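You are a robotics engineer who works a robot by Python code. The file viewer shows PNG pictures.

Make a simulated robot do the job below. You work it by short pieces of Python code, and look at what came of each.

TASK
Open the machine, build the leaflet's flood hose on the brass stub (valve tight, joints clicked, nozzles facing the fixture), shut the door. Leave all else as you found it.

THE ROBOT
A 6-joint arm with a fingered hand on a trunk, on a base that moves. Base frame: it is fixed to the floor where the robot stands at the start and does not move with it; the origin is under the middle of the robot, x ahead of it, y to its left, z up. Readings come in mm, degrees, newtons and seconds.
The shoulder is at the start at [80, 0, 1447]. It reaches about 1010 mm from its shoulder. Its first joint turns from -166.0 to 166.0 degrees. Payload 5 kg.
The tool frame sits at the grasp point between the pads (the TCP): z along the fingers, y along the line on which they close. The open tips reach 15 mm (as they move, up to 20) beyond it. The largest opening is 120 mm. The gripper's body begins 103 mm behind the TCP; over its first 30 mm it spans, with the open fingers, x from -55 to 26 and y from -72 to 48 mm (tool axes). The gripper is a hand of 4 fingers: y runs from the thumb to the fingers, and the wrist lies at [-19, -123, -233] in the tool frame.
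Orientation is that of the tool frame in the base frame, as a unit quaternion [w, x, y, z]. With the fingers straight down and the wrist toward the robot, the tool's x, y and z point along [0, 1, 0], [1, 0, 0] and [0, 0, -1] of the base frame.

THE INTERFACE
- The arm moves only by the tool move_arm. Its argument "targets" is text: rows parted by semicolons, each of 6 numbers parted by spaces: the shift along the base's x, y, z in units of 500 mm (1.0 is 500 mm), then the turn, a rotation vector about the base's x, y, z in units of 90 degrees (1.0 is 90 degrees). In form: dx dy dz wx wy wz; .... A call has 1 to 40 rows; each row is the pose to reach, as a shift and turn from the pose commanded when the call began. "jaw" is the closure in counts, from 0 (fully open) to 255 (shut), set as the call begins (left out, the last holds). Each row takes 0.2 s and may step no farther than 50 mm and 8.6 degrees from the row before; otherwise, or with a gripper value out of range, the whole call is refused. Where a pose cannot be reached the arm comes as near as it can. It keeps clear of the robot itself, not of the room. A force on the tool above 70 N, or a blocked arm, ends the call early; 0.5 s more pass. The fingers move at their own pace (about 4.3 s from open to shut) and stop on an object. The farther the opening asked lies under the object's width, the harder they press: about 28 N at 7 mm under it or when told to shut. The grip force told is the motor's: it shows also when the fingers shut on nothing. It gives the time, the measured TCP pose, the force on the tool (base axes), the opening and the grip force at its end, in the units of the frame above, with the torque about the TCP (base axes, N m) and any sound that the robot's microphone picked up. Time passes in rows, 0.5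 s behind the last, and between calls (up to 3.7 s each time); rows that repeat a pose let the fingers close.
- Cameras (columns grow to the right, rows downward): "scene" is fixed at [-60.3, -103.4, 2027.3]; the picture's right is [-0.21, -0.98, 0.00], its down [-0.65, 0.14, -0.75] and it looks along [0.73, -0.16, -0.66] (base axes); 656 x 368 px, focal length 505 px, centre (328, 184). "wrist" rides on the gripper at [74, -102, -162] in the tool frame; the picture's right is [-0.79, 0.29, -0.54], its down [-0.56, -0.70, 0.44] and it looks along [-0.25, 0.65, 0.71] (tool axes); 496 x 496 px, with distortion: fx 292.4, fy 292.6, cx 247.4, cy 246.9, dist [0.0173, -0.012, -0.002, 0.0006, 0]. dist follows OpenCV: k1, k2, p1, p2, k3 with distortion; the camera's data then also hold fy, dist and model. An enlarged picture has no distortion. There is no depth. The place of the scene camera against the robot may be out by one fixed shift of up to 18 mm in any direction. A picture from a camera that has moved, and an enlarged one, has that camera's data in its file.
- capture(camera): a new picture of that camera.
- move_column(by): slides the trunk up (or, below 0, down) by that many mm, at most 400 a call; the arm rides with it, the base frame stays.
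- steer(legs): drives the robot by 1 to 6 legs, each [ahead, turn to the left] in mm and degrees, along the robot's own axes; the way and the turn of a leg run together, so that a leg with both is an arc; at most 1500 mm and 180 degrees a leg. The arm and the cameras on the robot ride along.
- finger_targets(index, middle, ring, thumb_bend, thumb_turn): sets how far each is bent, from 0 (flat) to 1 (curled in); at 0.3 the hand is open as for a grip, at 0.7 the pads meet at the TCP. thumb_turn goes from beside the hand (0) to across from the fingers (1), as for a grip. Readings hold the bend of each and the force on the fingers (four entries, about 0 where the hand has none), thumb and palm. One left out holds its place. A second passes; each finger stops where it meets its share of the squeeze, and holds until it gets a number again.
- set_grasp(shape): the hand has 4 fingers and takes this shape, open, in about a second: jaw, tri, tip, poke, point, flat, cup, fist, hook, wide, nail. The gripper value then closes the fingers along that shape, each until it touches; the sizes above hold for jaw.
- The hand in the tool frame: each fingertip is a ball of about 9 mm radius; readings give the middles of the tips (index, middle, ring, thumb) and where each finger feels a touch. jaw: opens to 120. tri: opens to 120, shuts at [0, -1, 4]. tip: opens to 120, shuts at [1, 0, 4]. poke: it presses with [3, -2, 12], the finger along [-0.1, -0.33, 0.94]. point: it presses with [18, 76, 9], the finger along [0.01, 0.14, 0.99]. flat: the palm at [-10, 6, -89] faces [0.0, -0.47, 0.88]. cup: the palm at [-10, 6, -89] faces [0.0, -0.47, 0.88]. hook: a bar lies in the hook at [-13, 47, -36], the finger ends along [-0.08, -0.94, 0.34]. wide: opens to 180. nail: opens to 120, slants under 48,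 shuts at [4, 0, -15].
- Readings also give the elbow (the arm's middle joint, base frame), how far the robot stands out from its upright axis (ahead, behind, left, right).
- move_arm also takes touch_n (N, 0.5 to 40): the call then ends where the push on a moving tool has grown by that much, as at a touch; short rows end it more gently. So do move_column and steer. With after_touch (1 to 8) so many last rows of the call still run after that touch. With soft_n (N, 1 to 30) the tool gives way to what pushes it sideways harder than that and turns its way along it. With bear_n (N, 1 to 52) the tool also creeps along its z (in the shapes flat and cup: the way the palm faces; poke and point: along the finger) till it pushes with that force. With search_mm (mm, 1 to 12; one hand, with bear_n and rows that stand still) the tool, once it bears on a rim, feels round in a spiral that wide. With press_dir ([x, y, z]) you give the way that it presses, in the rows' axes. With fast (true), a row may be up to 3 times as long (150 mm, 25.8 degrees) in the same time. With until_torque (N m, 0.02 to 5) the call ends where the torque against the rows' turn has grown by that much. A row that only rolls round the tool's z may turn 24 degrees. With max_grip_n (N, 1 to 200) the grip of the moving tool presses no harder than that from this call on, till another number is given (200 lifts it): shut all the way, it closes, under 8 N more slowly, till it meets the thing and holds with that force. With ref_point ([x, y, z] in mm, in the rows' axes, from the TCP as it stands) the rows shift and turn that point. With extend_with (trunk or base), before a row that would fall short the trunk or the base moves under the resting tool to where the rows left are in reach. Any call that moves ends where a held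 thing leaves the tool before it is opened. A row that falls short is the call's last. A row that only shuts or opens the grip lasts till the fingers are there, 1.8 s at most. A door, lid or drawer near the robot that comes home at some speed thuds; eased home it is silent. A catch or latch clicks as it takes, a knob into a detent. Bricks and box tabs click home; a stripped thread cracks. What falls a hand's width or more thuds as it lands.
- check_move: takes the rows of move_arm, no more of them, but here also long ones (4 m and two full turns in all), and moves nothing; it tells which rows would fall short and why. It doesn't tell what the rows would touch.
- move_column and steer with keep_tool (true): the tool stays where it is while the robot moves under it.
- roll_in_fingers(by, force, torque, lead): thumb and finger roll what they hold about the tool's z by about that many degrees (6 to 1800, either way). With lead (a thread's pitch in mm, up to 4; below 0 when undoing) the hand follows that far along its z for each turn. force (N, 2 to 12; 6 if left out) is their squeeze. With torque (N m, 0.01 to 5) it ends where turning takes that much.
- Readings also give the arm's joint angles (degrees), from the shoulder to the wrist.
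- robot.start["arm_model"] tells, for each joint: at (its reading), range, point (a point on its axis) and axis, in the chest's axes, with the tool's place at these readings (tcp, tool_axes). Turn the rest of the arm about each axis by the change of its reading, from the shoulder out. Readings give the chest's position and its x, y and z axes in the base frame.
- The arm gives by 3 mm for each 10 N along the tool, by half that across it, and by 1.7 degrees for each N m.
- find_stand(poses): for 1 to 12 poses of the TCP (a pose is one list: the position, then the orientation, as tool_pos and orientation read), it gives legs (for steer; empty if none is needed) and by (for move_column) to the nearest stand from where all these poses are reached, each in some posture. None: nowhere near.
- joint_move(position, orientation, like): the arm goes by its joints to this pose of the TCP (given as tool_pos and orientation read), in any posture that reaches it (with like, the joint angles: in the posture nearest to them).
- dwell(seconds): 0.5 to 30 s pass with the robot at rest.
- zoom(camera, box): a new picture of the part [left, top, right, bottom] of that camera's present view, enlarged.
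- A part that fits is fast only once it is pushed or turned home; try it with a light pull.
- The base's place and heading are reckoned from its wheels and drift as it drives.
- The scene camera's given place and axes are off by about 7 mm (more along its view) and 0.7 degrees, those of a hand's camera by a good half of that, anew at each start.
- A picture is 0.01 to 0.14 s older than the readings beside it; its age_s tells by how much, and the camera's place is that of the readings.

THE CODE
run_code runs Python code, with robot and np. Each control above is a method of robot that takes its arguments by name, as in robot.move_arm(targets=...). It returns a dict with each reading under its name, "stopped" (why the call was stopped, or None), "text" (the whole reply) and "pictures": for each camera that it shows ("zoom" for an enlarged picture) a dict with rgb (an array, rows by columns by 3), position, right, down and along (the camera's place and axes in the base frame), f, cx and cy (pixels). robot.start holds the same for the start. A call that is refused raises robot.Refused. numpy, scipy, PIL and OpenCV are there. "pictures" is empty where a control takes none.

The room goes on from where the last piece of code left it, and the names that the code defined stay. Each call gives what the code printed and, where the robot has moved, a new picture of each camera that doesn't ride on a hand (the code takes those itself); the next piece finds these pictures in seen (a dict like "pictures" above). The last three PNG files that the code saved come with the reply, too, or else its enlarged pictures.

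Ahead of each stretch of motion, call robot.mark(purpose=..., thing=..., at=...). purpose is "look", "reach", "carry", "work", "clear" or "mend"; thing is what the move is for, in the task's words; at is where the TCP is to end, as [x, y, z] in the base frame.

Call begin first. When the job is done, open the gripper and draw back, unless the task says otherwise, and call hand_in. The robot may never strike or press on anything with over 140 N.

Request:
begin()

```text
The code runs in /workdir/runs/start0.
t: 0.0
tool_pos: [646.3, 304.9, 978.7]
orientation: [0.0, 0.707, 0.707, 0.001]
ft_force: [-0.2, 0.4, 0.2]
ft_torque: [0.04, 0.0, -0.02]
grip_width: 119.5
gripper_force: 0.1
shape: jaw
bend: [0.3, 0.3, 0.3, 0.3, 0.97]
finger forces: [0.0, 0.1, 0.0, 0.0, 0.1, 0.1]
fingertips: [[7.6, 67.7, 3.8], [-14.1, 68.7, 4.7], [-36.5, 69.0, 0.5], [-0.9, -69.5, 1.8]]
joint angles: [-32.8, 24.7, 0.0, 91.5, -19.1, -84.2, 29.2]
elbow: [253.3, 112.0, 1092.9]
trunk travel left (down, up): [-726.0, 114.0]
robot x, y, heading: [-0.7, 1.5, 0.2]
stands out: [738.0, 296.0, 396.0, 338.0]
chest position: [0.2, 0.8, 1449.6]
chest axes: [[1.0, 0.0, -0.0001], [0.0, 1.0, -0.0001], [0.0001, 0.0001, 1.0]]
at 0 s; pictures: scene
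```

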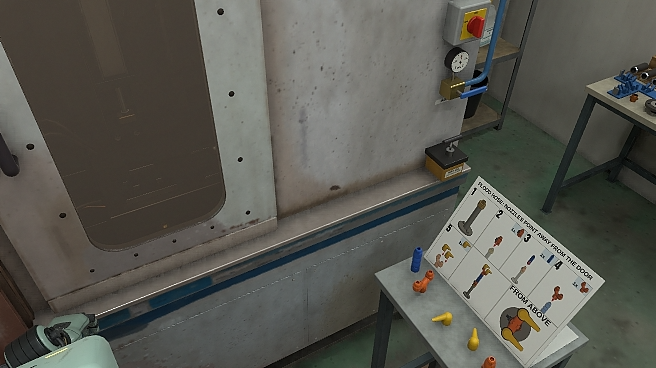

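```python
print(robot.start.keys())
print(robot.start['arm_model'])
from PIL import Image
def sv(p,name): Image.fromarray(p['rgb']).save(name)
r=robot.zoom(camera='scene',box=[420,170,610,368]); print(r['text']); sv(r['pictures']['zoom'],'z1.png'); print({k:v for k,v in r['pictures']['zoom'].items() if k!='rgb'}, r['pictures']['zoom']['rgb'].shape)
r=robot.zoom(camera='scene',box=[370,230,530,368]); sv(r['pictures']['zoom'],'z2.png')
r=robot.capture(camera='wrist'); sv(r['pictures']['wrist'],'w.png');print(r['text'])
```

```text
dict_keys(['stopped', 'text', 't', 'tool_pos', 'orientation', 'ft_force', 'ft_torque', 'grip_width', 'gripper_force', 'shape', 'bend', 'finger forces', 'fingertips', 'joint angles', 'elbow', 'trunk travel left (down, up)', 'robot x, y, heading', 'stands out', 'chest position', 'chest axes', 'pictures', 'arm_model'])
{'at': [-32.76, 24.71, 0.0, 91.52, -19.08, -84.2, 29.21], 'range': [[-164.0, 164.0], [-66.0, 124.0], [0.0, 0.0], [2.0, 147.0], [-164.0, 164.0], [-115.0, 115.0], [-172.0, 172.0]], 'point': [[79.9, -0.1, 102.1], [79.9, -0.1, -2.9], [122.8, 27.5, -113.9], [252.6, 111.0, -356.6], [349.0, 173.0, -343.2], [523.4, 285.2, -241.0], [565.5, 285.2, -297.0]], 'axis': [[0.0001, 0.0001, -1.0], [0.5411, -0.841, 0.0], [0.0, 0.0, 0.0], [0.5411, -0.841, 0.0], [0.7543, 0.4853, 0.4421], [0.3898, -0.873, 0.2932], [0.6018, 0.0004, -0.7987]], 'slides': [False, False, False, False, False, False, False], 'tcp': [646.3, 304.8, -474.0], 'tool_axes': [[-0.0001, 1.0, 0.0005], [1.0, 0.0001, 0.0], [0.0, 0.0005, -1.0]]}
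1.86 times; it has an f, cx and cy of its own
{'position': array([ -60.3, -103.4, 2027.3]), 'right': array([-0.209 , -0.9779,  0.    ]), 'down': array([-0.6493,  0.1387, -0.7478]), 'along': array([ 0.7313, -0.1563, -0.664 ]), 'f': 938.3, 'cx': 46.4, 'cy': 26.0, 'age_s': 0.032} (368, 656, 3)
taken
at 0 s; pictures: z1.png, z2.png, w.png
```

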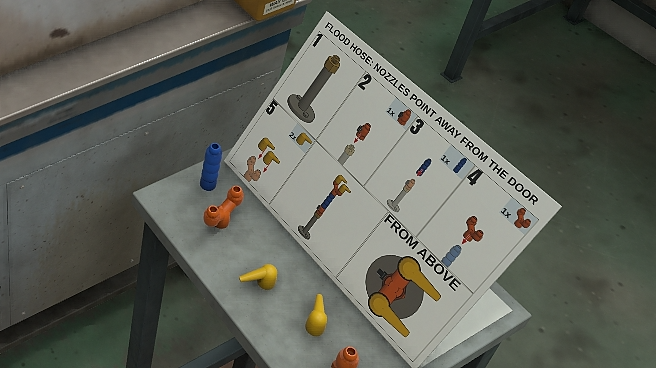

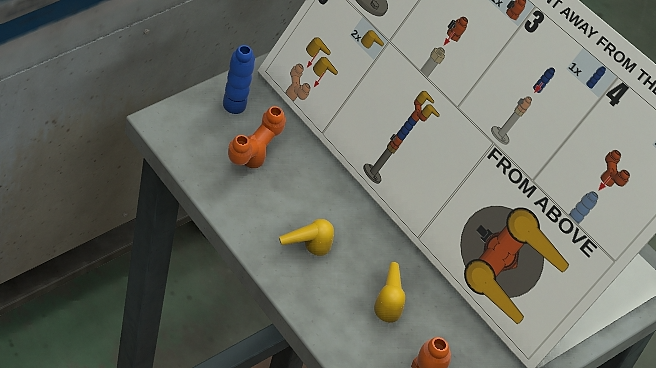

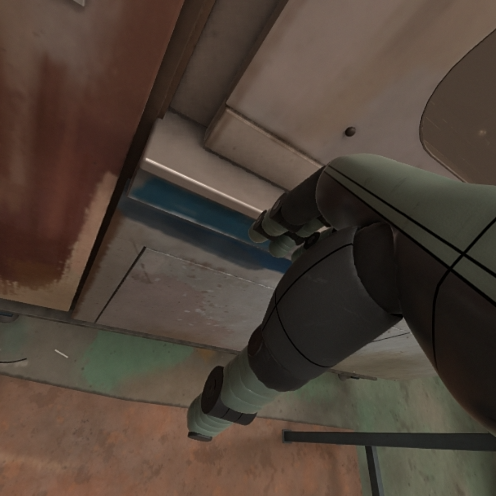

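```python
import cv2
def Z(box,name=None,cam='scene',up=1):
    r=robot.zoom(camera=cam,box=box); p=r['pictures']['zoom']
    if name:
        im=p['rgb']
        if up!=1: im=cv2.resize(im,None,fx=up,fy=up,interpolation=cv2.INTER_CUBIC)
        Image.fromarray(im).save(name)
    return p
a=Z([445,185,555,247],'z1.png',up=2)
a=Z([490,235,600,297],'z2.png',up=2)
a=Z([420,235,530,297],'z3.png',up=2)
```

```text
at 0 s; pictures: z1.png, z2.png, z3.png
```

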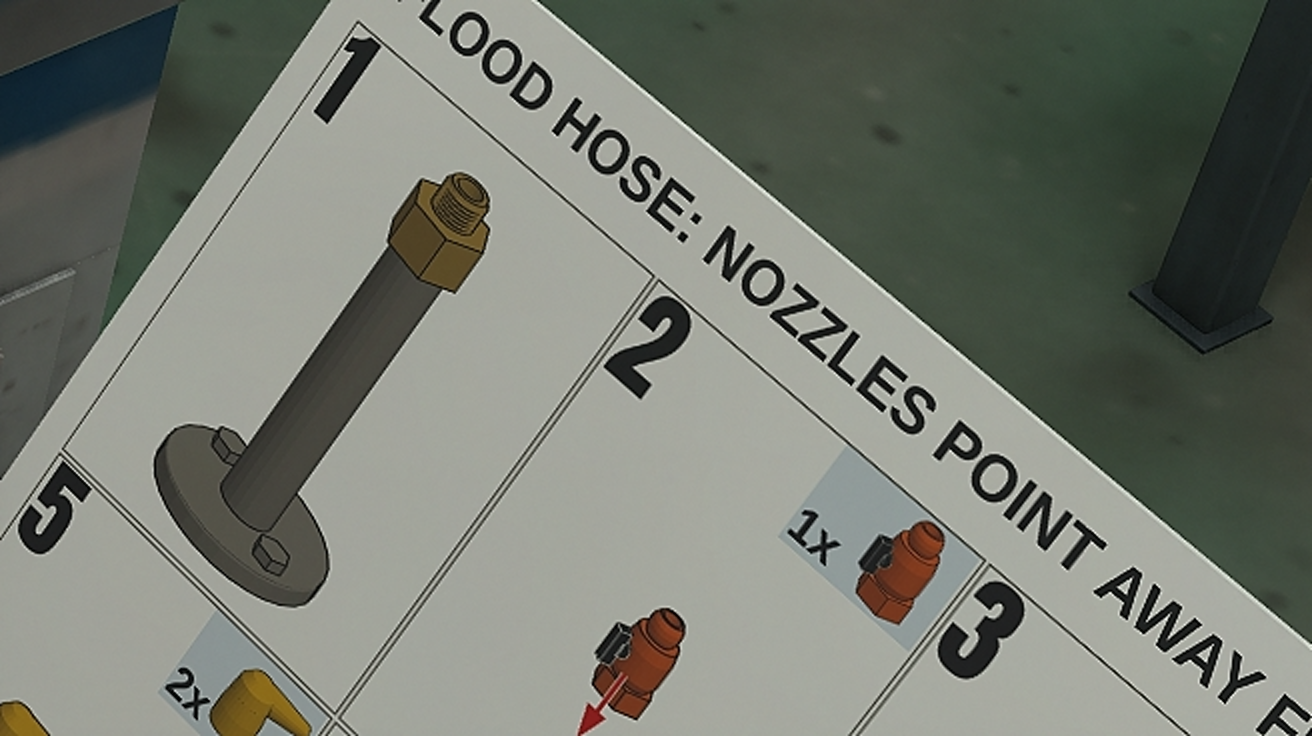

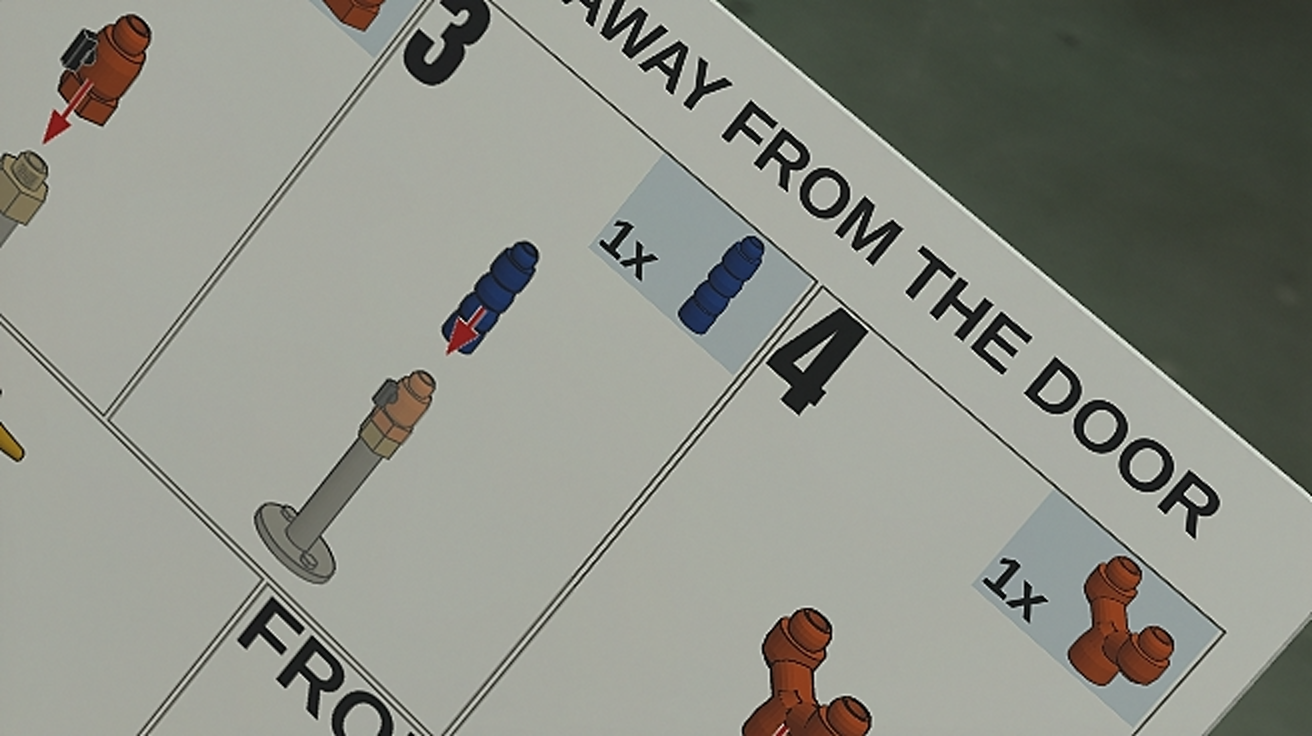

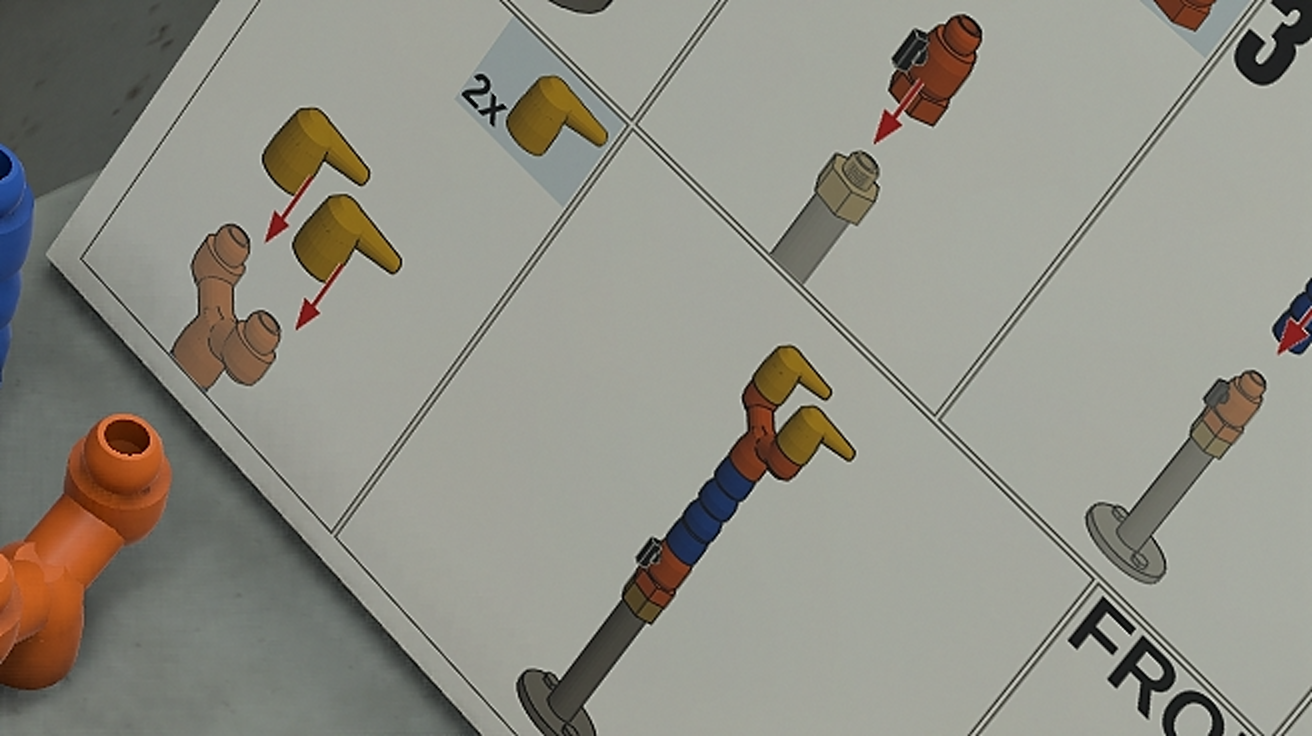

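```python
a=Z([470,295,580,357],'z1.png',up=2)
a=Z([0,0,330,368],'z2.png',up=2)
a=Z([0,0,656,368],'z3.png',up=2)
s0=robot.capture(camera='scene')['pictures']['scene']; print({k:v for k,v in s0.items() if k!='rgb'})
```

```text
{'position': array([ -60.3, -103.4, 2027.3]), 'right': array([-0.209 , -0.9779,  0.    ]), 'down': array([-0.6493,  0.1387, -0.7478]), 'along': array([ 0.7313, -0.1563, -0.664 ]), 'f': 504.8, 'cx': 328.0, 'cy': 184.0, 'age_s': 0.032}
at 0 s; pictures: z1.png, z2.png, z3.png
```

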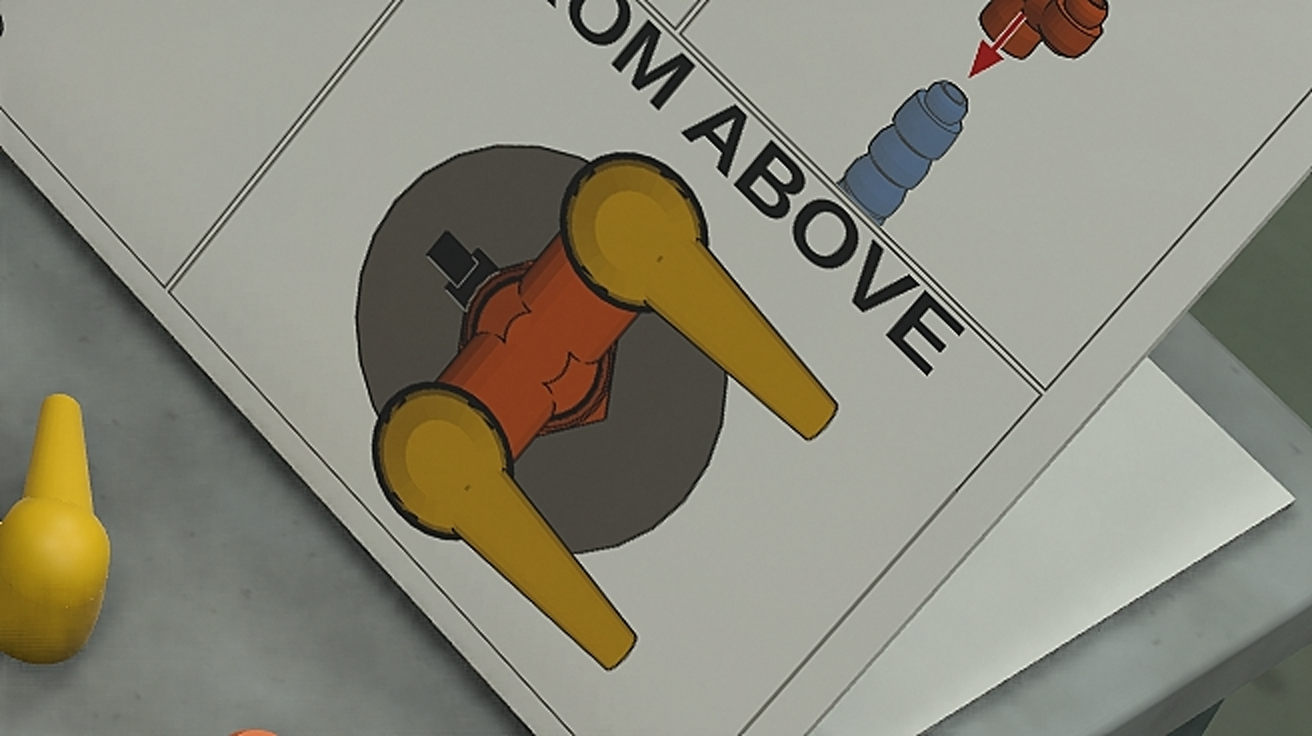

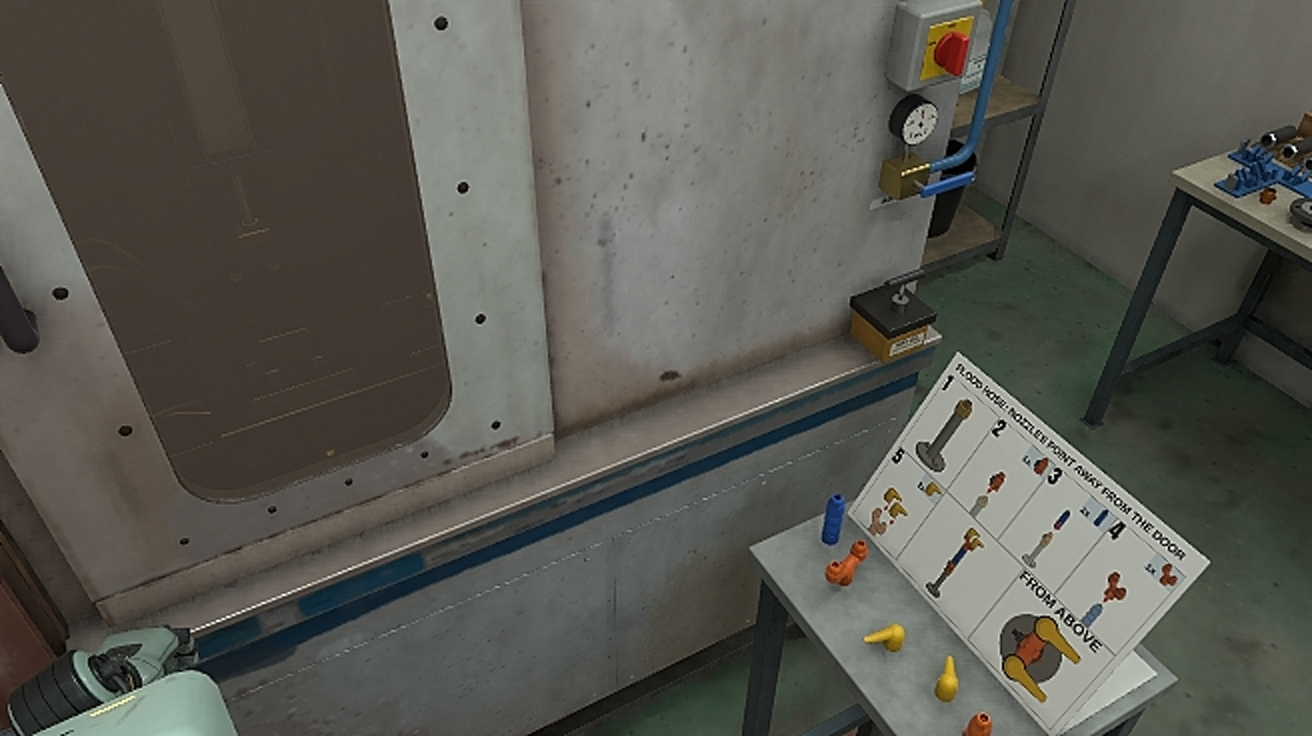

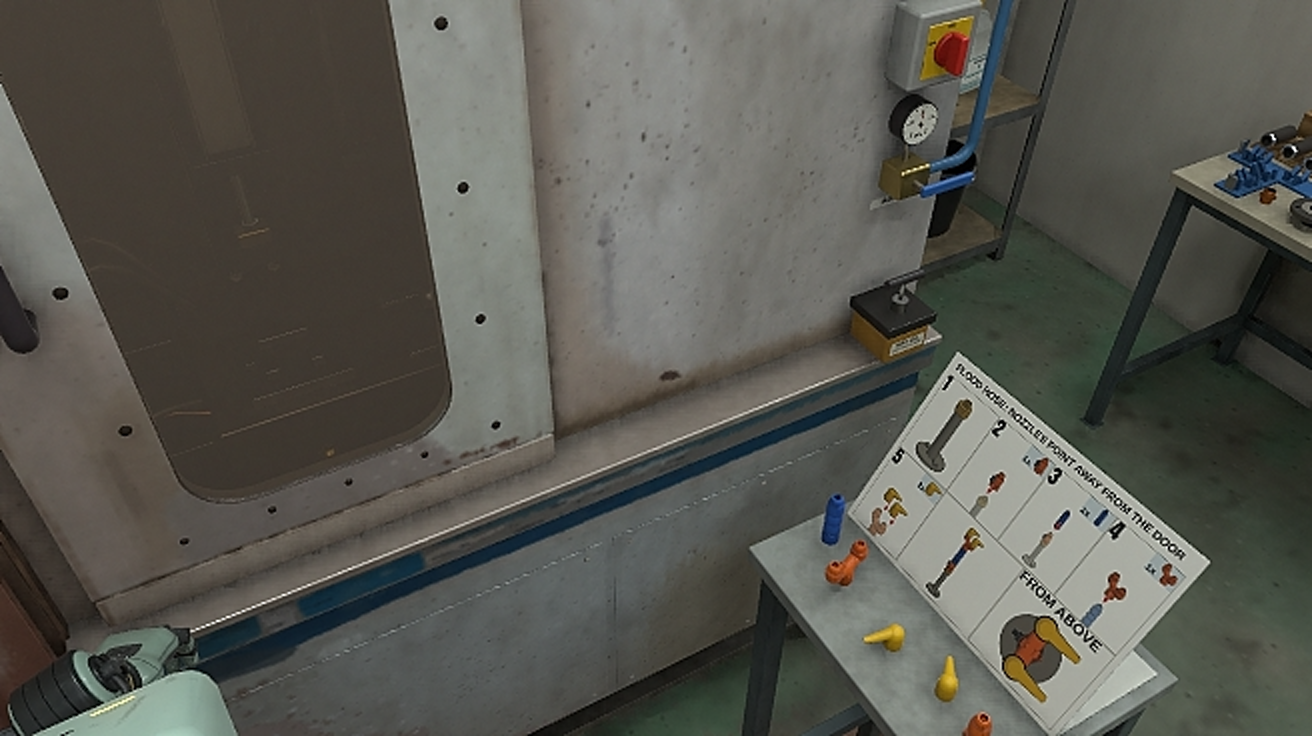

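```python
from scipy.spatial.transform import Rotation as Rot, Slerp
np.set_printoptions(precision=2,suppress=True)
def ray(p,u,v):
    if 'dist' in p and p['dist'] is not None:
        K=np.array([[p['f'],0,p['cx']],[0,p.get('fy',p['f']),p['cy']],[0,0,1]])
        x,y=cv2.undistortPoints(np.array([[[u,v]]],float),K,np.array(p['dist'],float))[0,0]
    else:
        x=(u-p['cx'])/p['f']; y=(v-p['cy'])/p['f']
    d=x*np.array(p['right'])+y*np.array(p['down'])+np.array(p['along'])
    return np.array(p['position'],float),d/np.linalg.norm(d)
def tri(*rs):
    A=np.zeros((3,3));b=np.zeros(3)
    for o,d in rs:
        M=np.eye(3)-np.outer(d,d);A+=M;b+=M@o
    X=np.linalg.solve(A,b)
    return X,[round(float(np.linalg.norm(np.cross(X-o,d))),1) for o,d in rs]
def onp(r,ax,val):
    o,d=r; return o+d*(val-o[ax])/d[ax]
def proj(p,X):
    v=np.array(X,float)-p['position']; x=v@p['right'];y=v@p['down'];z=v@p['along']
    if 'dist' in p and p['dist'] is not None:
        K=np.array([[p['f'],0,p['cx']],[0,p.get('fy',p['f']),p['cy']],[0,0,1]])
        return cv2.projectPoints(np.array([[x,y,z]]),np.zeros(3),np.zeros(3),K,np.array(p['dist'],float))[0][0,0]
    return np.array([p['cx']+p['f']*x/z,p['cy']+p['f']*y/z])
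w0=robot.capture(camera='wrist')['pictures']['wrist']; print({k:v for k,v in w0.items() if k!='rgb'})
za=Z([0,250,150,334],'z1.png',up=2)
zb=Z([120,40,400,320],'z2.png',cam='wrist',up=2)
zc=Z([0,110,150,194],'z3.png',up=2)
for q in (za,zb,zc): print({k:v for k,v in q.items() if k!='rgb'},q['rgb'].shape)
```

```text
{'position': array([ 543.8,  379.7, 1141.8]), 'right': array([ 0.29, -0.79,  0.54]), 'down': array([-0.7 , -0.56, -0.44]), 'along': array([ 0.65, -0.25, -0.72]), 'f': 292.4, 'cx': 247.4, 'cy': 246.9, 'fy': 292.6, 'dist': array([ 0.02, -0.01, -0.  ,  0.  ,  0.  ]), 'model': 'radial', 'age_s': 0.039}
{'position': array([ -60.3, -103.4, 2027.3]), 'right': array([-0.21, -0.98,  0.  ]), 'down': array([-0.65,  0.14, -0.75]), 'along': array([ 0.73, -0.16, -0.66]), 'f': 2207.7, 'cx': 1434.5, 'cy': -288.3, 'age_s': 0.032} (368, 656, 3)
{'position': array([ 543.8,  379.7, 1141.8]), 'right': array([ 0.29, -0.79,  0.54]), 'down': array([-0.7 , -0.56, -0.44]), 'along': array([ 0.65, -0.25, -0.72]), 'f': 519.7, 'cx': 225.9, 'cy': 364.8, 'age_s': 0.039} (496, 496, 3)
{'position': array([ -60.3, -103.4, 2027.3]), 'right': array([-0.21, -0.98,  0.  ]), 'down': array([-0.65,  0.14, -0.75]), 'along': array([ 0.73, -0.16, -0.66]), 'f': 2207.7, 'cx': 1434.5, 'cy': 323.9, 'age_s': 0.032} (368, 656, 3)
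at 0 s; pictures: z1.png, z2.png, z3.png
```

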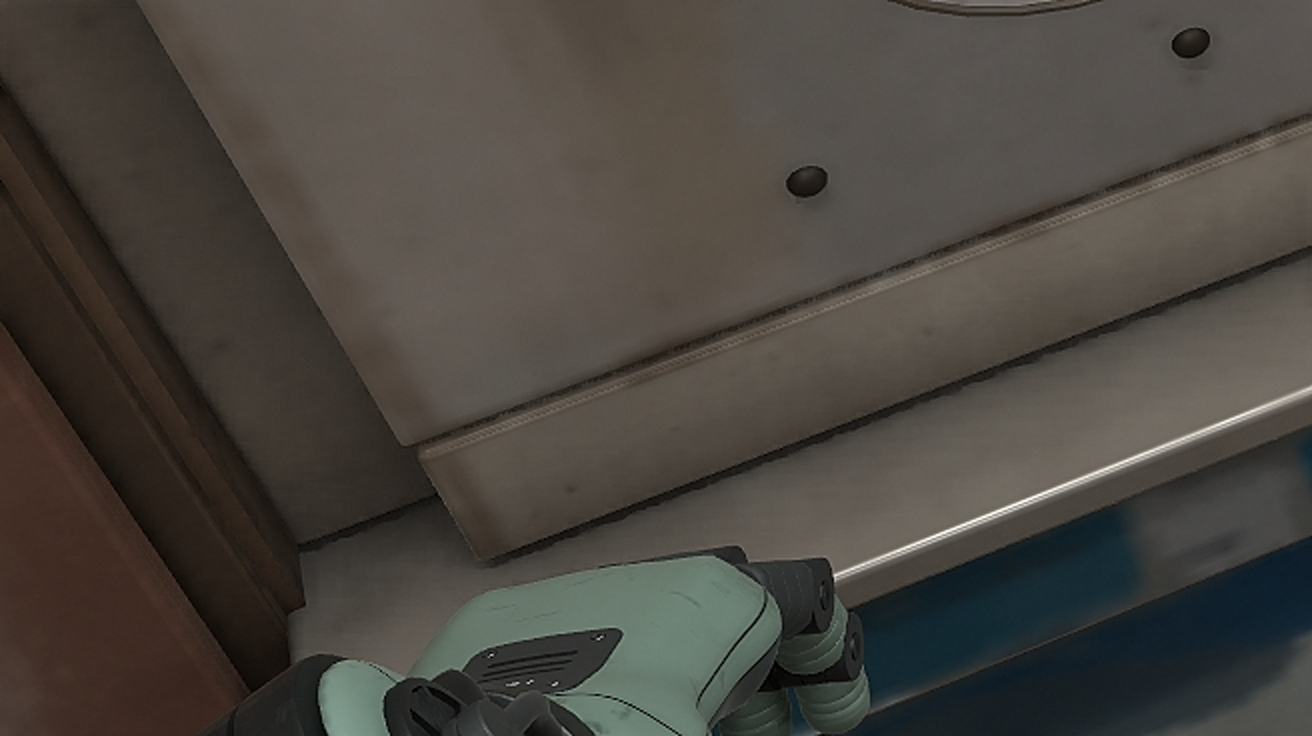

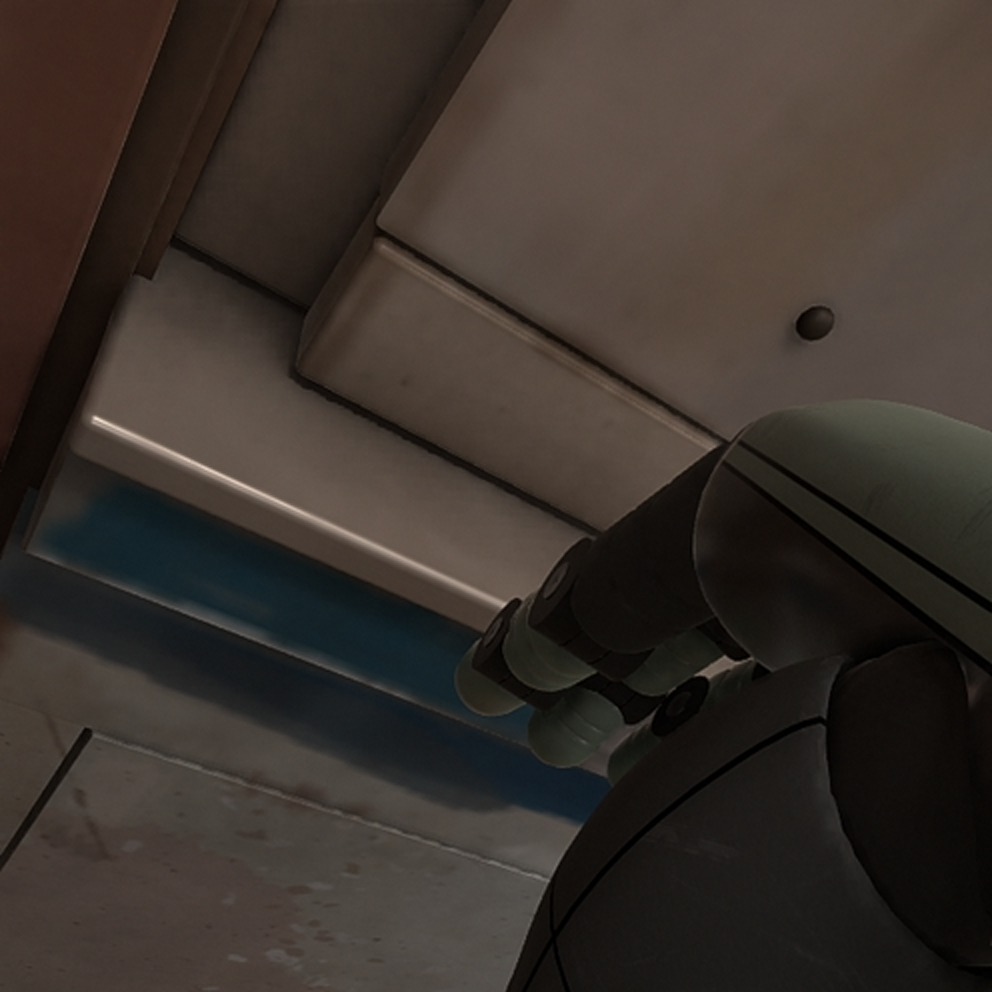

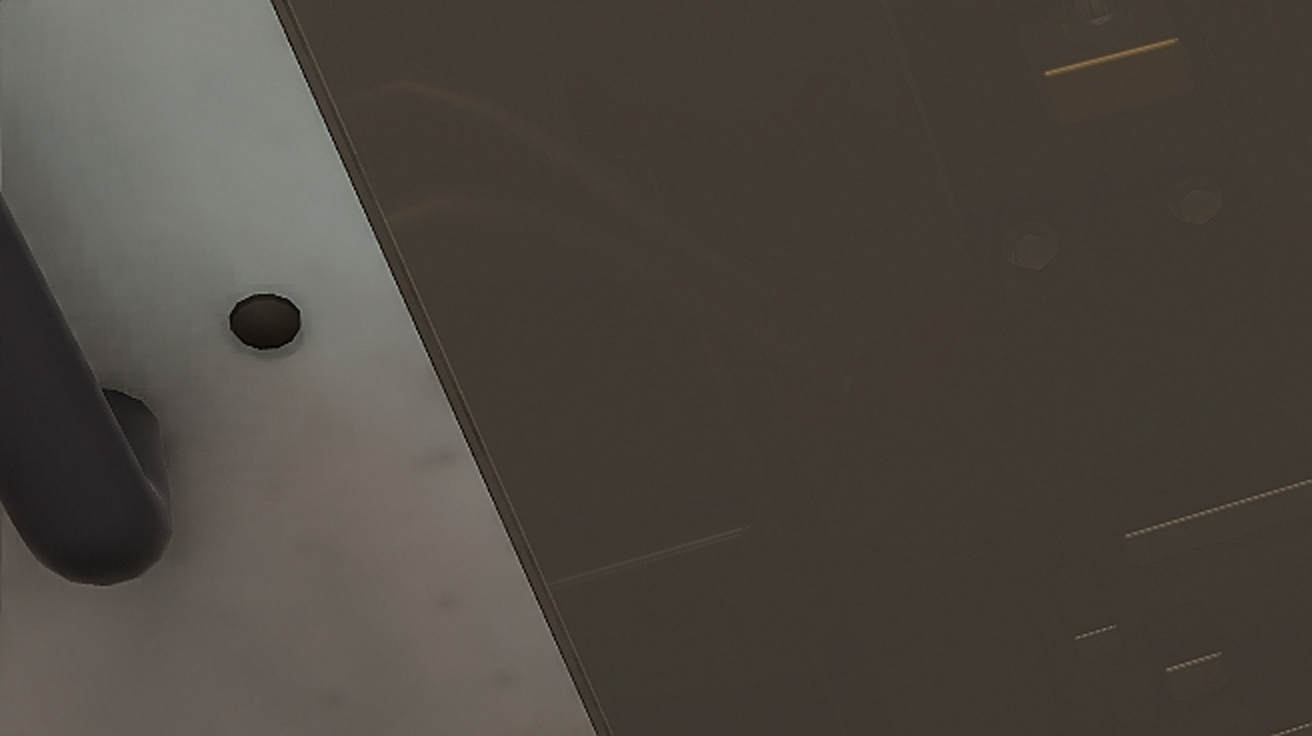

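```python
def r2(p,u,v,up=2): return ray(p,(u+.5)/up-.5,(v+.5)/up-.5)
print('bolt',tri(r2(za,807,181),r2(zb,815,323)))
print('corner',tri(r2(za,408,446),r2(zb,378,226)))
print('corner low',tri(r2(za,485,561),r2(zb,297,370)))
print('wall corner',tri(r2(za,298,547),r2(zb,174,238)))
for x in (780,790,800):
    print(x)
    for nm,uv in dict(b1=(184,541),b2=(272,510),b3=(348,482),b4=(425,455),b5=(496,425),c1=(95,601),c2=(553,433),bl2=(125,430),bl3=(60,293),r1=(480,318),r2=(462,187),r3=(441,23)).items():
        print(nm,onp(r2(s0,*uv),0,x))
    print('post',onp(r2(zc,112,432),0,x))
```

```text
bolt (array([ 826.36,  296.31, 1046.1 ]), [2.1, 2.1])
corner (array([ 780.64,  401.43, 1013.63]), [4.7, 4.7])
corner low (array([772.04, 396.89, 971.44]), [2.2, 2.2])
wall corner (array([783.57, 443.15, 974.02]), [6.0, 6.0])
780
b1 [ 780.    276.94 1100.89]
b2 [ 780.    171.57 1129.91]
b3 [ 780.     80.57 1156.86]
b4 [ 780.    -10.71 1181.8 ]
b5 [ 780.    -95.41 1212.78]
c1 [ 780.    401.63 1020.63]
c2 [ 780.   -159.15 1186.37]
bl2 [ 780.    281.19 1283.65]
bl3 [ 780.    279.01 1461.66]
r1 [ 780.    -95.29 1369.4 ]
r2 [ 780.    -96.63 1526.35]
r3 [ 780.    -99.22 1683.73]
post [ 780.    317.51 1437.37]
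790
b1 [ 790.    281.47 1089.87]
b2 [ 790.    174.84 1119.23]
b3 [ 790.     82.76 1146.51]
b4 [ 790.     -9.61 1171.74]
b5 [ 790.    -95.32 1203.09]
c1 [ 790.    407.64 1008.65]
c2 [ 790.   -159.81 1176.37]
bl2 [ 790.    285.77 1274.8 ]
bl3 [ 790.    283.56 1454.93]
r1 [ 790.    -95.2  1361.57]
r2 [ 790.    -96.55 1520.38]
r3 [ 790.    -99.17 1679.64]
post [ 790.    322.52 1430.35]
800
b1 [ 800.    285.99 1078.84]
b2 [ 800.    178.11 1108.55]
b3 [ 800.     84.95 1136.15]
b4 [ 800.     -8.51 1161.68]
b5 [ 800.    -95.22 1193.39]
c1 [800.   413.65 996.67]
c2 [ 800.   -160.48 1166.36]
bl2 [ 800.    290.35 1265.95]
bl3 [ 800.    288.11 1448.19]
r1 [ 800.    -95.1  1353.74]
r2 [ 800.    -96.47 1514.42]
r3 [ 800.    -99.12 1675.55]
post [ 800.    327.53 1423.33]
at 0 s; pictures: none, as the robot has not moved
```

```python
pts=[onp(r2(s0,*uv),2,1046) for uv in [(184,541),(272,510),(348,482),(425,455),(496,425)]]
for p in pts: print(p)
d=pts[-1]-pts[0]; print(np.degrees(np.arctan2(d[1],d[0])))
c=[onp(r2(s0,*uv),2,1013.6) for uv in [(95,601),(553,433)]]; print(c); d=c[1]-c[0]; print(np.degrees(np.arctan2(d[1],d[0])),np.linalg.norm(d))
c=[onp(r2(s0,*uv),2,968) for uv in [(195,630),(936,340)]]; print(c); d=c[1]-c[0]; print(np.degrees(np.arctan2(d[1],d[0])),np.linalg.norm(d))
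c=[onp(r2(zb,*uv),2,1013.6) for uv in [(378,228),(725,443)]]; print(c); d=c[1]-c[0]; print(np.degrees(np.arctan2(d[1],d[0])),np.linalg.norm(d))
c=[onp(r2(zb,*uv),2,968) for uv in [(93,419),(505,607)]]; print(c); d=c[1]-c[0]; print(np.degrees(np.arctan2(d[1],d[0])),np.linalg.norm(d))
def onpl(r,P,n):
    o,d=r; return o+d*((P-o)@n)/(d@n)
th=np.radians(21.5); N=np.array([np.cos(th),np.sin(th),0]); L=np.array([-N[1],N[0],0])
P0=pts[0]
for nm,uv in dict(bl2=(125,430),bl3=(60,293),r1=(480,318),r2=(462,187),r3=(441,23)).items():
    print(nm,onpl(r2(s0,*uv),P0,N))
print('post',onpl(r2(zc,112,432),P0,N))
for off in (40,50,60,70): print(off,onpl(r2(zc,95,510),P0-off*N,N))
# table
for z in (750,800,850,900):
    print(z,[onp(r2(s0,*uv),2,z)[:2] for uv in [(750,548),(1177,680),(878,735),(830,540),(840,580),(892,642),(945,692),(975,745)]])
```

```text
[ 829.79  299.47 1046.  ]
[ 858.57  197.28 1046.  ]
[ 887.03  104.   1046.  ]
[ 914.97    4.18 1046.  ]
[ 952.06  -93.78 1046.  ]
-72.72849733240167
[array([ 785.87,  405.15, 1013.6 ]), array([ 952.64, -170.61, 1013.6 ])]
-73.84551425138955 599.4279382551506
[array([753.18, 300.01, 968.  ]), array([1079.54, -813.47,  968.  ])]
-73.66445601711003 1160.3202232974897
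[array([ 773.57,  397.27, 1013.6 ]), array([ 805.19,  293.08, 1013.6 ])]
-73.11591379406649 108.88094611817102
[array([715.57, 422.09, 968.  ]), array([748.53, 317.87, 968.  ])]
-72.44738373380342 109.30866204965763
bl2 [ 828.28  303.29 1240.92]
bl3 [ 829.06  301.33 1428.63]
r1 [ 984.51  -93.32 1209.28]
r2 [ 985.17  -94.98 1404.03]
r3 [ 986.43  -98.19 1599.33]
post [ 815.65  335.37 1412.35]
40 [ 776.14  326.52 1420.48]
50 [ 767.2   321.93 1426.96]
60 [ 758.27  317.34 1433.44]
70 [ 749.33  312.74 1439.93]
750 [array([ 895.73, -459.53]), array([ 543.88, -985.17]), array([ 553.79, -541.01]), array([ 884.46, -589.1 ]), array([ 807.09, -578.09]), array([ 686.49, -614.62]), array([ 594.92, -656.52]), array([ 513.05, -662.99])]
800 [array([ 858.31, -445.59]), array([ 520.23, -950.65]), array([ 529.75, -523.88]), array([ 847.48, -570.09]), array([ 773.14, -559.5 ]), array([ 657.25, -594.6 ]), array([ 569.27, -634.87]), array([ 490.6 , -641.09])]
850 [array([ 820.88, -431.65]), array([ 496.58, -916.14]), array([ 505.71, -506.75]), array([ 810.49, -551.07]), array([ 739.18, -540.92]), array([ 628.02, -574.59]), array([ 543.62, -613.22]), array([ 468.16, -619.18])]
900 [array([ 783.46, -417.71]), array([ 472.93, -881.62]), array([ 481.67, -489.62]), array([ 773.51, -532.06]), array([ 705.23, -522.34]), array([ 598.79, -554.58]), array([ 517.97, -591.56]), array([ 445.72, -597.28])]
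at 0 s; pictures: none, as the robot has not moved
```

```python
th=np.radians(16.4); N=np.array([np.cos(th),np.sin(th),0]); L=np.array([-N[1],N[0],0]); UP=np.array([0,0,1.])
def enh(p,name,lo=None,hi=None,up=2):
    im=p['rgb'].astype(float); med=np.median(im.reshape(-1,3),0)
    im=np.clip((im-med)*12+110,0,255).astype(np.uint8)
    Image.fromarray(cv2.resize(im,None,fx=up,fy=up,interpolation=cv2.INTER_CUBIC)).save(name)
a=Z([30,130,250,254]); enh(a,'z1.png')
a=Z([0,10,220,134]); enh(a,'z2.png')
a=Z([400,240,460,300],'z3.png',up=2)
print('post',onpl(r2(zc,112,432),P0,N))
for off in (40,50,60,70): print(off,onpl(r2(zc,95,510),P0-off*N,N))
```

```text
post [ 818.77  336.93 1410.16]
40 [ 779.61  328.31 1417.96]
50 [ 770.55  323.65 1424.53]
60 [ 761.5  319.  1431.1]
70 [ 752.44  314.34 1437.67]
at 0 s; pictures: z1.png, z2.png, z3.png
```

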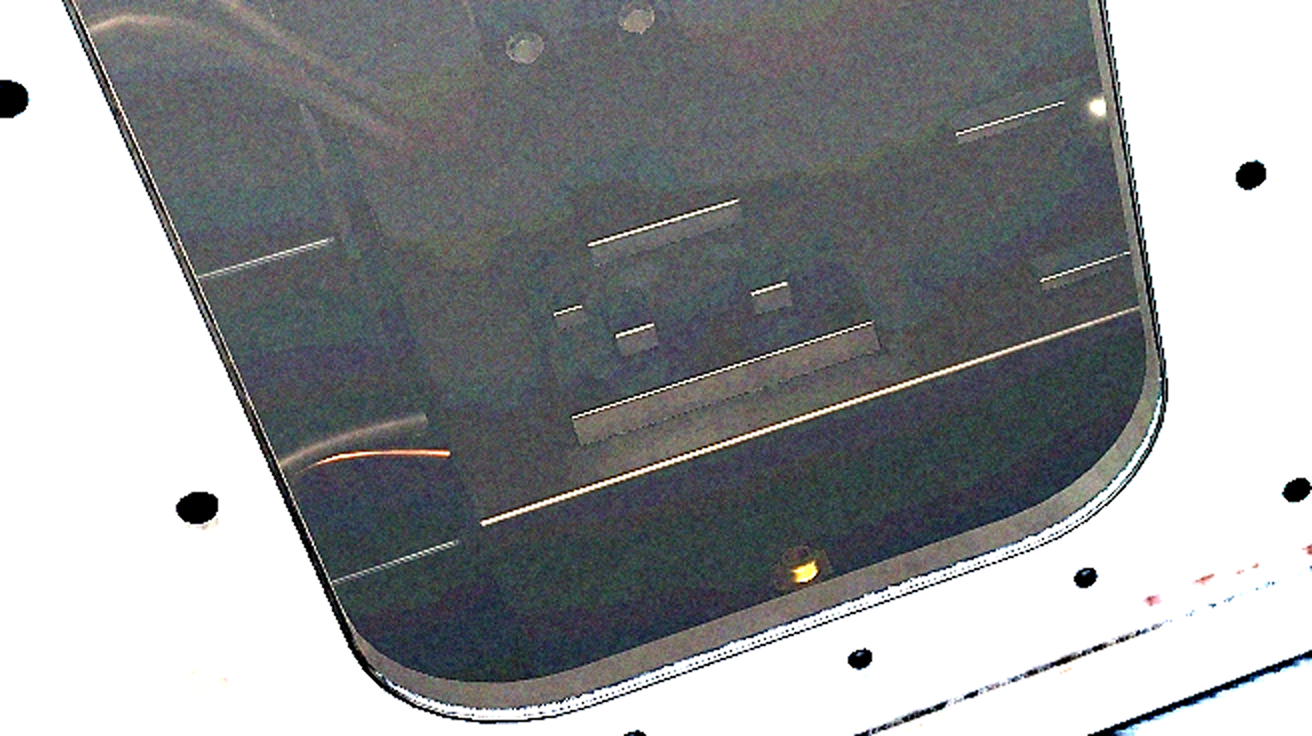

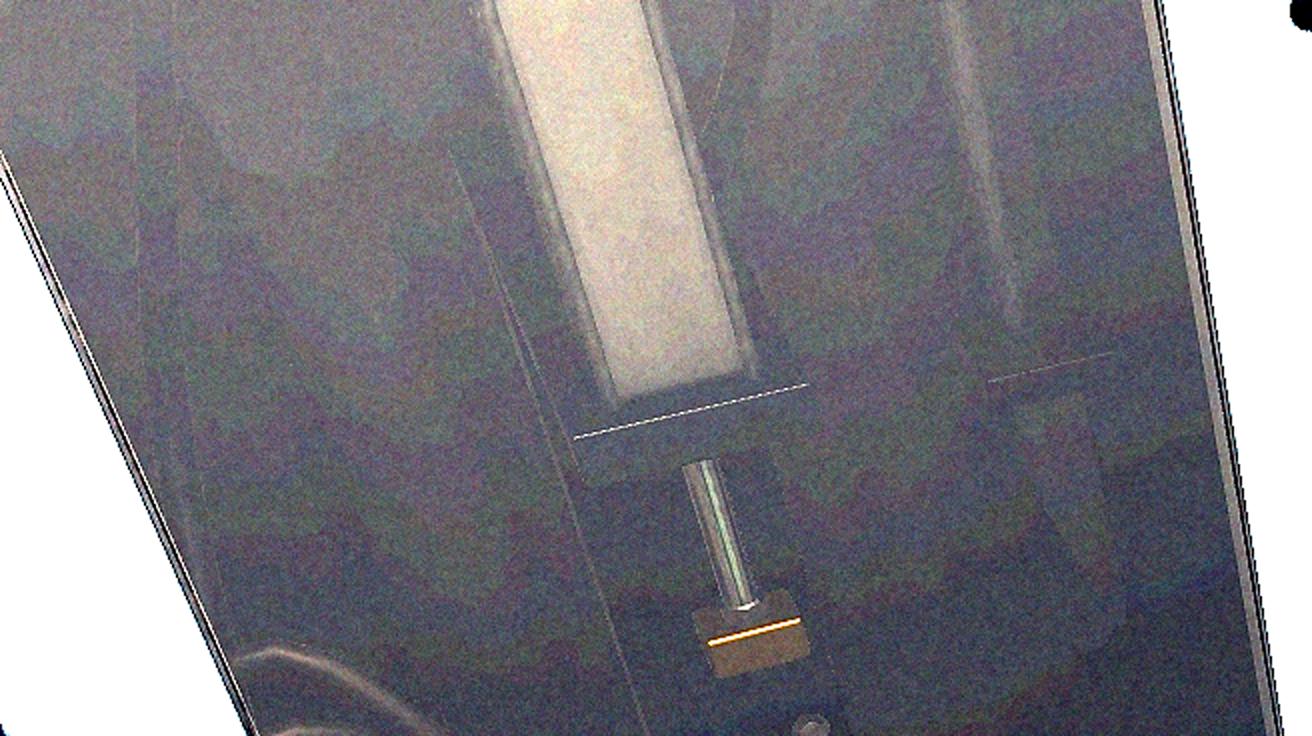

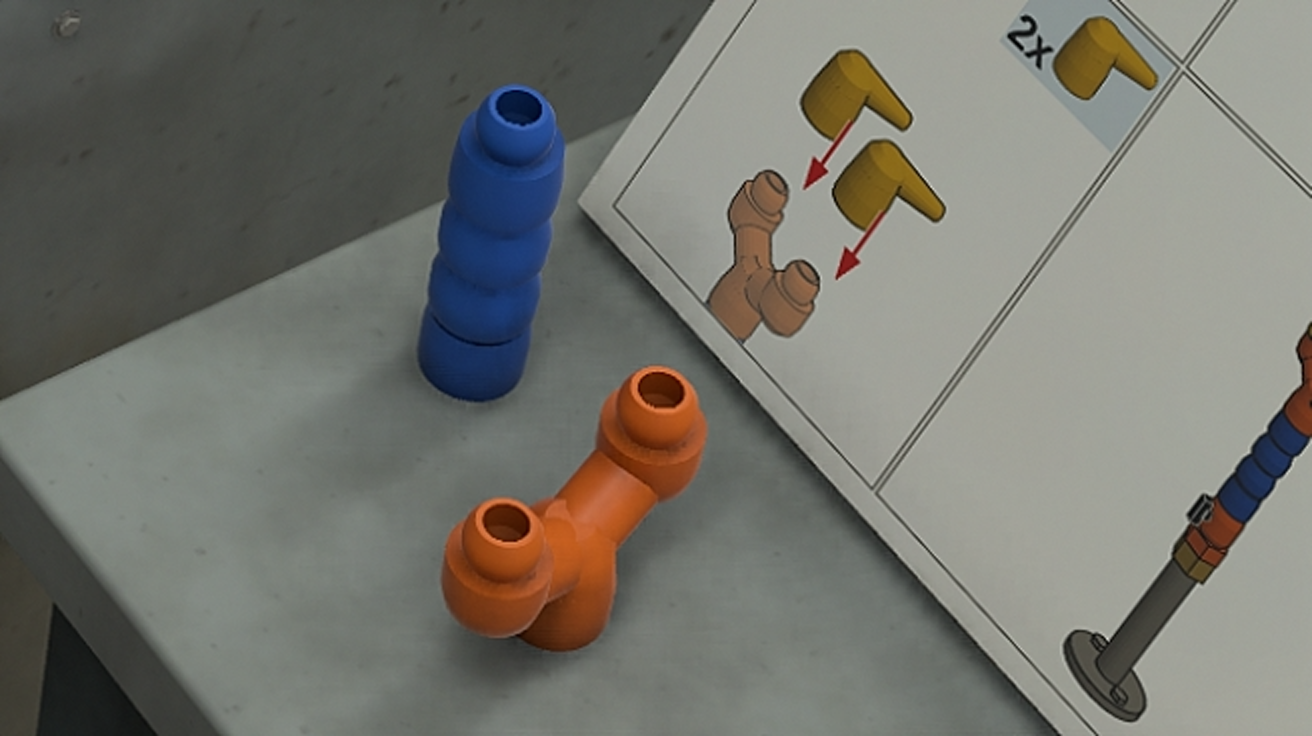

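```python
from scipy.optimize import least_squares
AM=robot.start['arm_model']; Q0=np.array(AM['at']); PT=np.array(AM['point']); AX=np.array(AM['axis']); RG=np.array(AM['range'])
JI=[0,1,3,4,5,6]
def q2R(q): return Rot.from_quat([q[1],q[2],q[3],q[0]]).as_matrix()
def R2q(R):
    q=Rot.from_matrix(R).as_quat(); return [float(q[3]),float(q[0]),float(q[1]),float(q[2])]
S={'r':robot.start}
def chest():
    r=S['r']; return np.array(r['chest position'],float),np.array(r['chest axes'],float).T
def fk(q,ch=None):
    cp,cR=ch or chest()
    R=np.eye(3);t=np.zeros(3);pts=[]
    for i in range(7):
        pts.append(cp+cR@(R@PT[i]+t))
        if i==2: continue
        Ri=Rot.from_rotvec(AX[i]/np.linalg.norm(AX[i])*np.radians(q[i]-Q0[i])).as_matrix()
        ti=PT[i]-Ri@PT[i]
        t=R@ti+t;R=R@Ri
    return cp+cR@(R@np.array(AM['tcp'])+t), cR@R@np.array(AM['tool_axes']).T, pts
def ik(p,R,q0,ch=None):
    def f(x):
        q=np.zeros(7);q[JI]=x;a,b,_=fk(q,ch)
        return np.r_[a-p,300*Rot.from_matrix(b@R.T).as_rotvec()]
    s=least_squares(f,np.array(q0,float)[JI]); q=np.zeros(7);q[JI]=s.x
    return q,float(np.linalg.norm(s.fun))
def Ryz(y,z):
    z=np.array(z,float);z/=np.linalg.norm(z);y=np.array(y,float);y-=z*(y@z);y/=np.linalg.norm(y)
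    return np.c_[np.cross(y,z),y,z]
def cur(): r=S['r']; return np.array(r['tool_pos'],float),q2R(r['orientation'])
CMD={'p':cur()[0],'R':cur()[1]}
def interp(way,p0=None,R0=None,mm=40,deg=7.5,smooth=2,ease=True):
    # way: list of (p,R); returns list of poses, corners rounded
    P=[CMD['p'] if p0 is None else p0]+[np.array(w[0],float) for w in way]
    Rs=[CMD['R'] if R0 is None else R0]
    for w in way: Rs.append(Rs[-1] if w[1] is None else w[1])
    T=[0]
    for i in range(len(way)):
        T.append(T[-1]+max(np.linalg.norm(P[i+1]-P[i])/mm,np.degrees(Rot.from_matrix(Rs[i+1]@Rs[i].T).magnitude())/deg,1e-3))
    sl=Slerp(T,Rot.from_matrix(Rs)); P=np.array(P)
    n=int(np.ceil(T[-1]-1e-6)); w=np.ones(max(n,1))
    if ease and n>=3: w=np.r_[0.5,np.ones(n-1),0.5]
    ts=np.minimum(np.cumsum(w)/w.sum()*T[-1],T[-1])
    ps=np.array([[np.interp(t,T,P[:,k]) for k in range(3)] for t in ts])
    if len(way)>1:
        for _ in range(smooth):
            e=np.vstack([P[0],ps]); ps[:-1]=0.25*e[:-2]+0.5*e[1:-1]+0.25*e[2:]
    return [(p,sl(t).as_matrix()) for p,t in zip(ps,ts)]
def rows(poses,p0=None,R0=None):
    p0=CMD['p'] if p0 is None else p0;R0=CMD['R'] if R0 is None else R0
    return '; '.join(' '.join('%.5f'%v for v in np.r_[(p-p0)/500,Rot.from_matrix(R@R0.T).as_rotvec()/(np.pi/2)]) for p,R in poses)
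def sim(poses,q=None,every=3,ch=None,pr=True):
    q=np.array(S['r']['joint angles']) if q is None else q
    for i,(p,R) in enumerate(poses):
        qn,e=ik(p,R,q,ch); dq=np.abs(qn-q).max(); q=qn
        bad=((q<RG[:,0]-.01)|(q>RG[:,1]+.01)).any() or e>1
        if pr and (i%every==0 or i==len(poses)-1 or bad):
            pts=fk(q,ch)[2]; print(i,p.round(0),'q',q[JI].round(0),'dq%.0f'%dq,'el',pts[3].round(0),'wr',pts[5].round(0),'BAD %.0f'%e if bad else '')
    return q
def rep(r):
    S['r']=r
    print('t',r['t'],'stop',r['stopped'],'pos',r['tool_pos'],'F',r['ft_force'],'T',r['ft_torque'],'w',r['grip_width'],'gf',r['gripper_force'],'ff',r['finger forces'],'q',r['joint angles'])
    known=('t:','tool_pos','orientation','ft_','grip_width','gripper_force','shape','bend','finger forces','fingertips','joint angles','elbow','trunk travel','robot x','stands out','chest')
    for l in r['text'].split('\n'):
        if not l.startswith(known): print('   >',l)
def run(poses,**kw):
    r=None
    while poses:
        ch,poses=poses[:40],poses[40:]
        r=robot.move_arm(targets=rows(ch),**kw); rep(r)
        if r['stopped'] or any(k in kw for k in ('soft_n','bear_n')):
            CMD['p'],CMD['R']=cur()
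            if r['stopped']: break
        else: CMD['p'],CMD['R']=ch[-1][0].copy(),ch[-1][1].copy()
    return r
H=np.array([768,322,1490.])
for nm,y in (('A',L),('B',-L)):
    R=Ryz(y,N); print(nm)
    ps=interp([(H-110*N,R),(H,R),(H-560*L,R)],smooth=0); sim(ps,every=4)
```

```text
A
0 [647. 305. 993.] q [-33.  24.  94. -20. -85.  26.] dq3 el [ 250.  113. 1092.] wr [ 515.  287. 1221.] 
4 [ 650.  301. 1108.] q [-36.  23. 110. -26. -81.   1.] dq7 el [ 236.  116. 1087.] wr [ 458.  281. 1288.] 
8 [ 654.  298. 1223.] q [-35.  23. 122. -19. -74. -29.] dq8 el [ 240.  114. 1088.] wr [ 425.  246. 1344.] 
12 [ 658.  295. 1338.] q [-29.  28. 129.   2. -73. -61.] dq8 el [ 277.  109. 1105.] wr [ 424.  190. 1403.] 
16 [ 661.  292. 1453.] q [-18.  39. 129.  30. -80. -89.] dq7 el [ 352.   92. 1155.] wr [ 457.  127. 1479.] 
20 [ 764.  321. 1490.] q [ -15.   50.  105.   41.  -71. -106.] dq8 el [ 406.   90. 1216.] wr [ 575.  137. 1510.] 
24 [ 811.  177. 1490.] q [   1.   52.   99.   58.  -74. -114.] dq4 el [ 426.   -4. 1229.] wr [ 622.   -7. 1510.] 
28 [ 855.   28. 1490.] q [  15.   58.   84.   73.  -77. -126.] dq5 el [ 434.  -94. 1266.] wr [ 666. -156. 1510.] 
32 [ 899. -122. 1490.] q [  26.   71.   53.   84.  -81. -145.] dq10 el [ 438. -173. 1350.] wr [ 710. -306. 1510.] 
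34 [ 921. -197. 1490.] q [  30.   89.   12.   89.  -83. -169.] dq27 el [ 432. -205. 1481.] wr [ 727. -376. 1509.] BAD 5
35 [ 926. -215. 1490.] q [  31.   89.   12.   89.  -83. -169.] dq1 el [ 429. -210. 1480.] wr [ 721. -386. 1508.] BAD 16
B
0 [647. 304. 996.] q [-33.  24.  95. -19. -85.  31.] dq4 el [ 250.  109. 1091.] wr [ 515.  279. 1223.] 
4 [ 651.  301. 1132.] q [-33.  22. 115. -24. -85.  50.] dq5 el [ 235.  103. 1082.] wr [ 455.  248. 1301.] 
8 [ 655.  297. 1268.] q [-38.  25. 123. -37. -83.  72.] dq6 el [ 243.  126. 1093.] wr [ 411.  256. 1360.] 
12 [ 660.  293. 1405.] q [-44.  34. 121. -56. -81.  96.] dq6 el [ 267.  179. 1130.] wr [ 396.  302. 1422.] 
16 [ 719.  308. 1490.] q [-43.  46. 104. -67. -77. 117.] dq7 el [ 314.  221. 1194.] wr [ 461.  360. 1471.] 
20 [ 798.  220. 1490.] q [-31.  47. 102. -55. -71. 115.] dq4 el [ 361.  166. 1199.] wr [ 540.  272. 1471.] 
24 [ 843.   68. 1490.] q [-13.  46. 105. -38. -66. 107.] dq4 el [ 391.   75. 1192.] wr [ 584.  121. 1471.] 
28 [ 887.  -83. 1490.] q [  3.  49.  98. -20. -59. 101.] dq4 el [ 411.  -18. 1207.] wr [ 629.  -31. 1471.] 
32 [ 926. -215. 1490.] q [ 16.  55.  83.  -7. -48.  94.] dq3 el [ 422.  -94. 1243.] wr [ 668. -163. 1471.]
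at 0 s; pictures: none, as the robot has not moved
```

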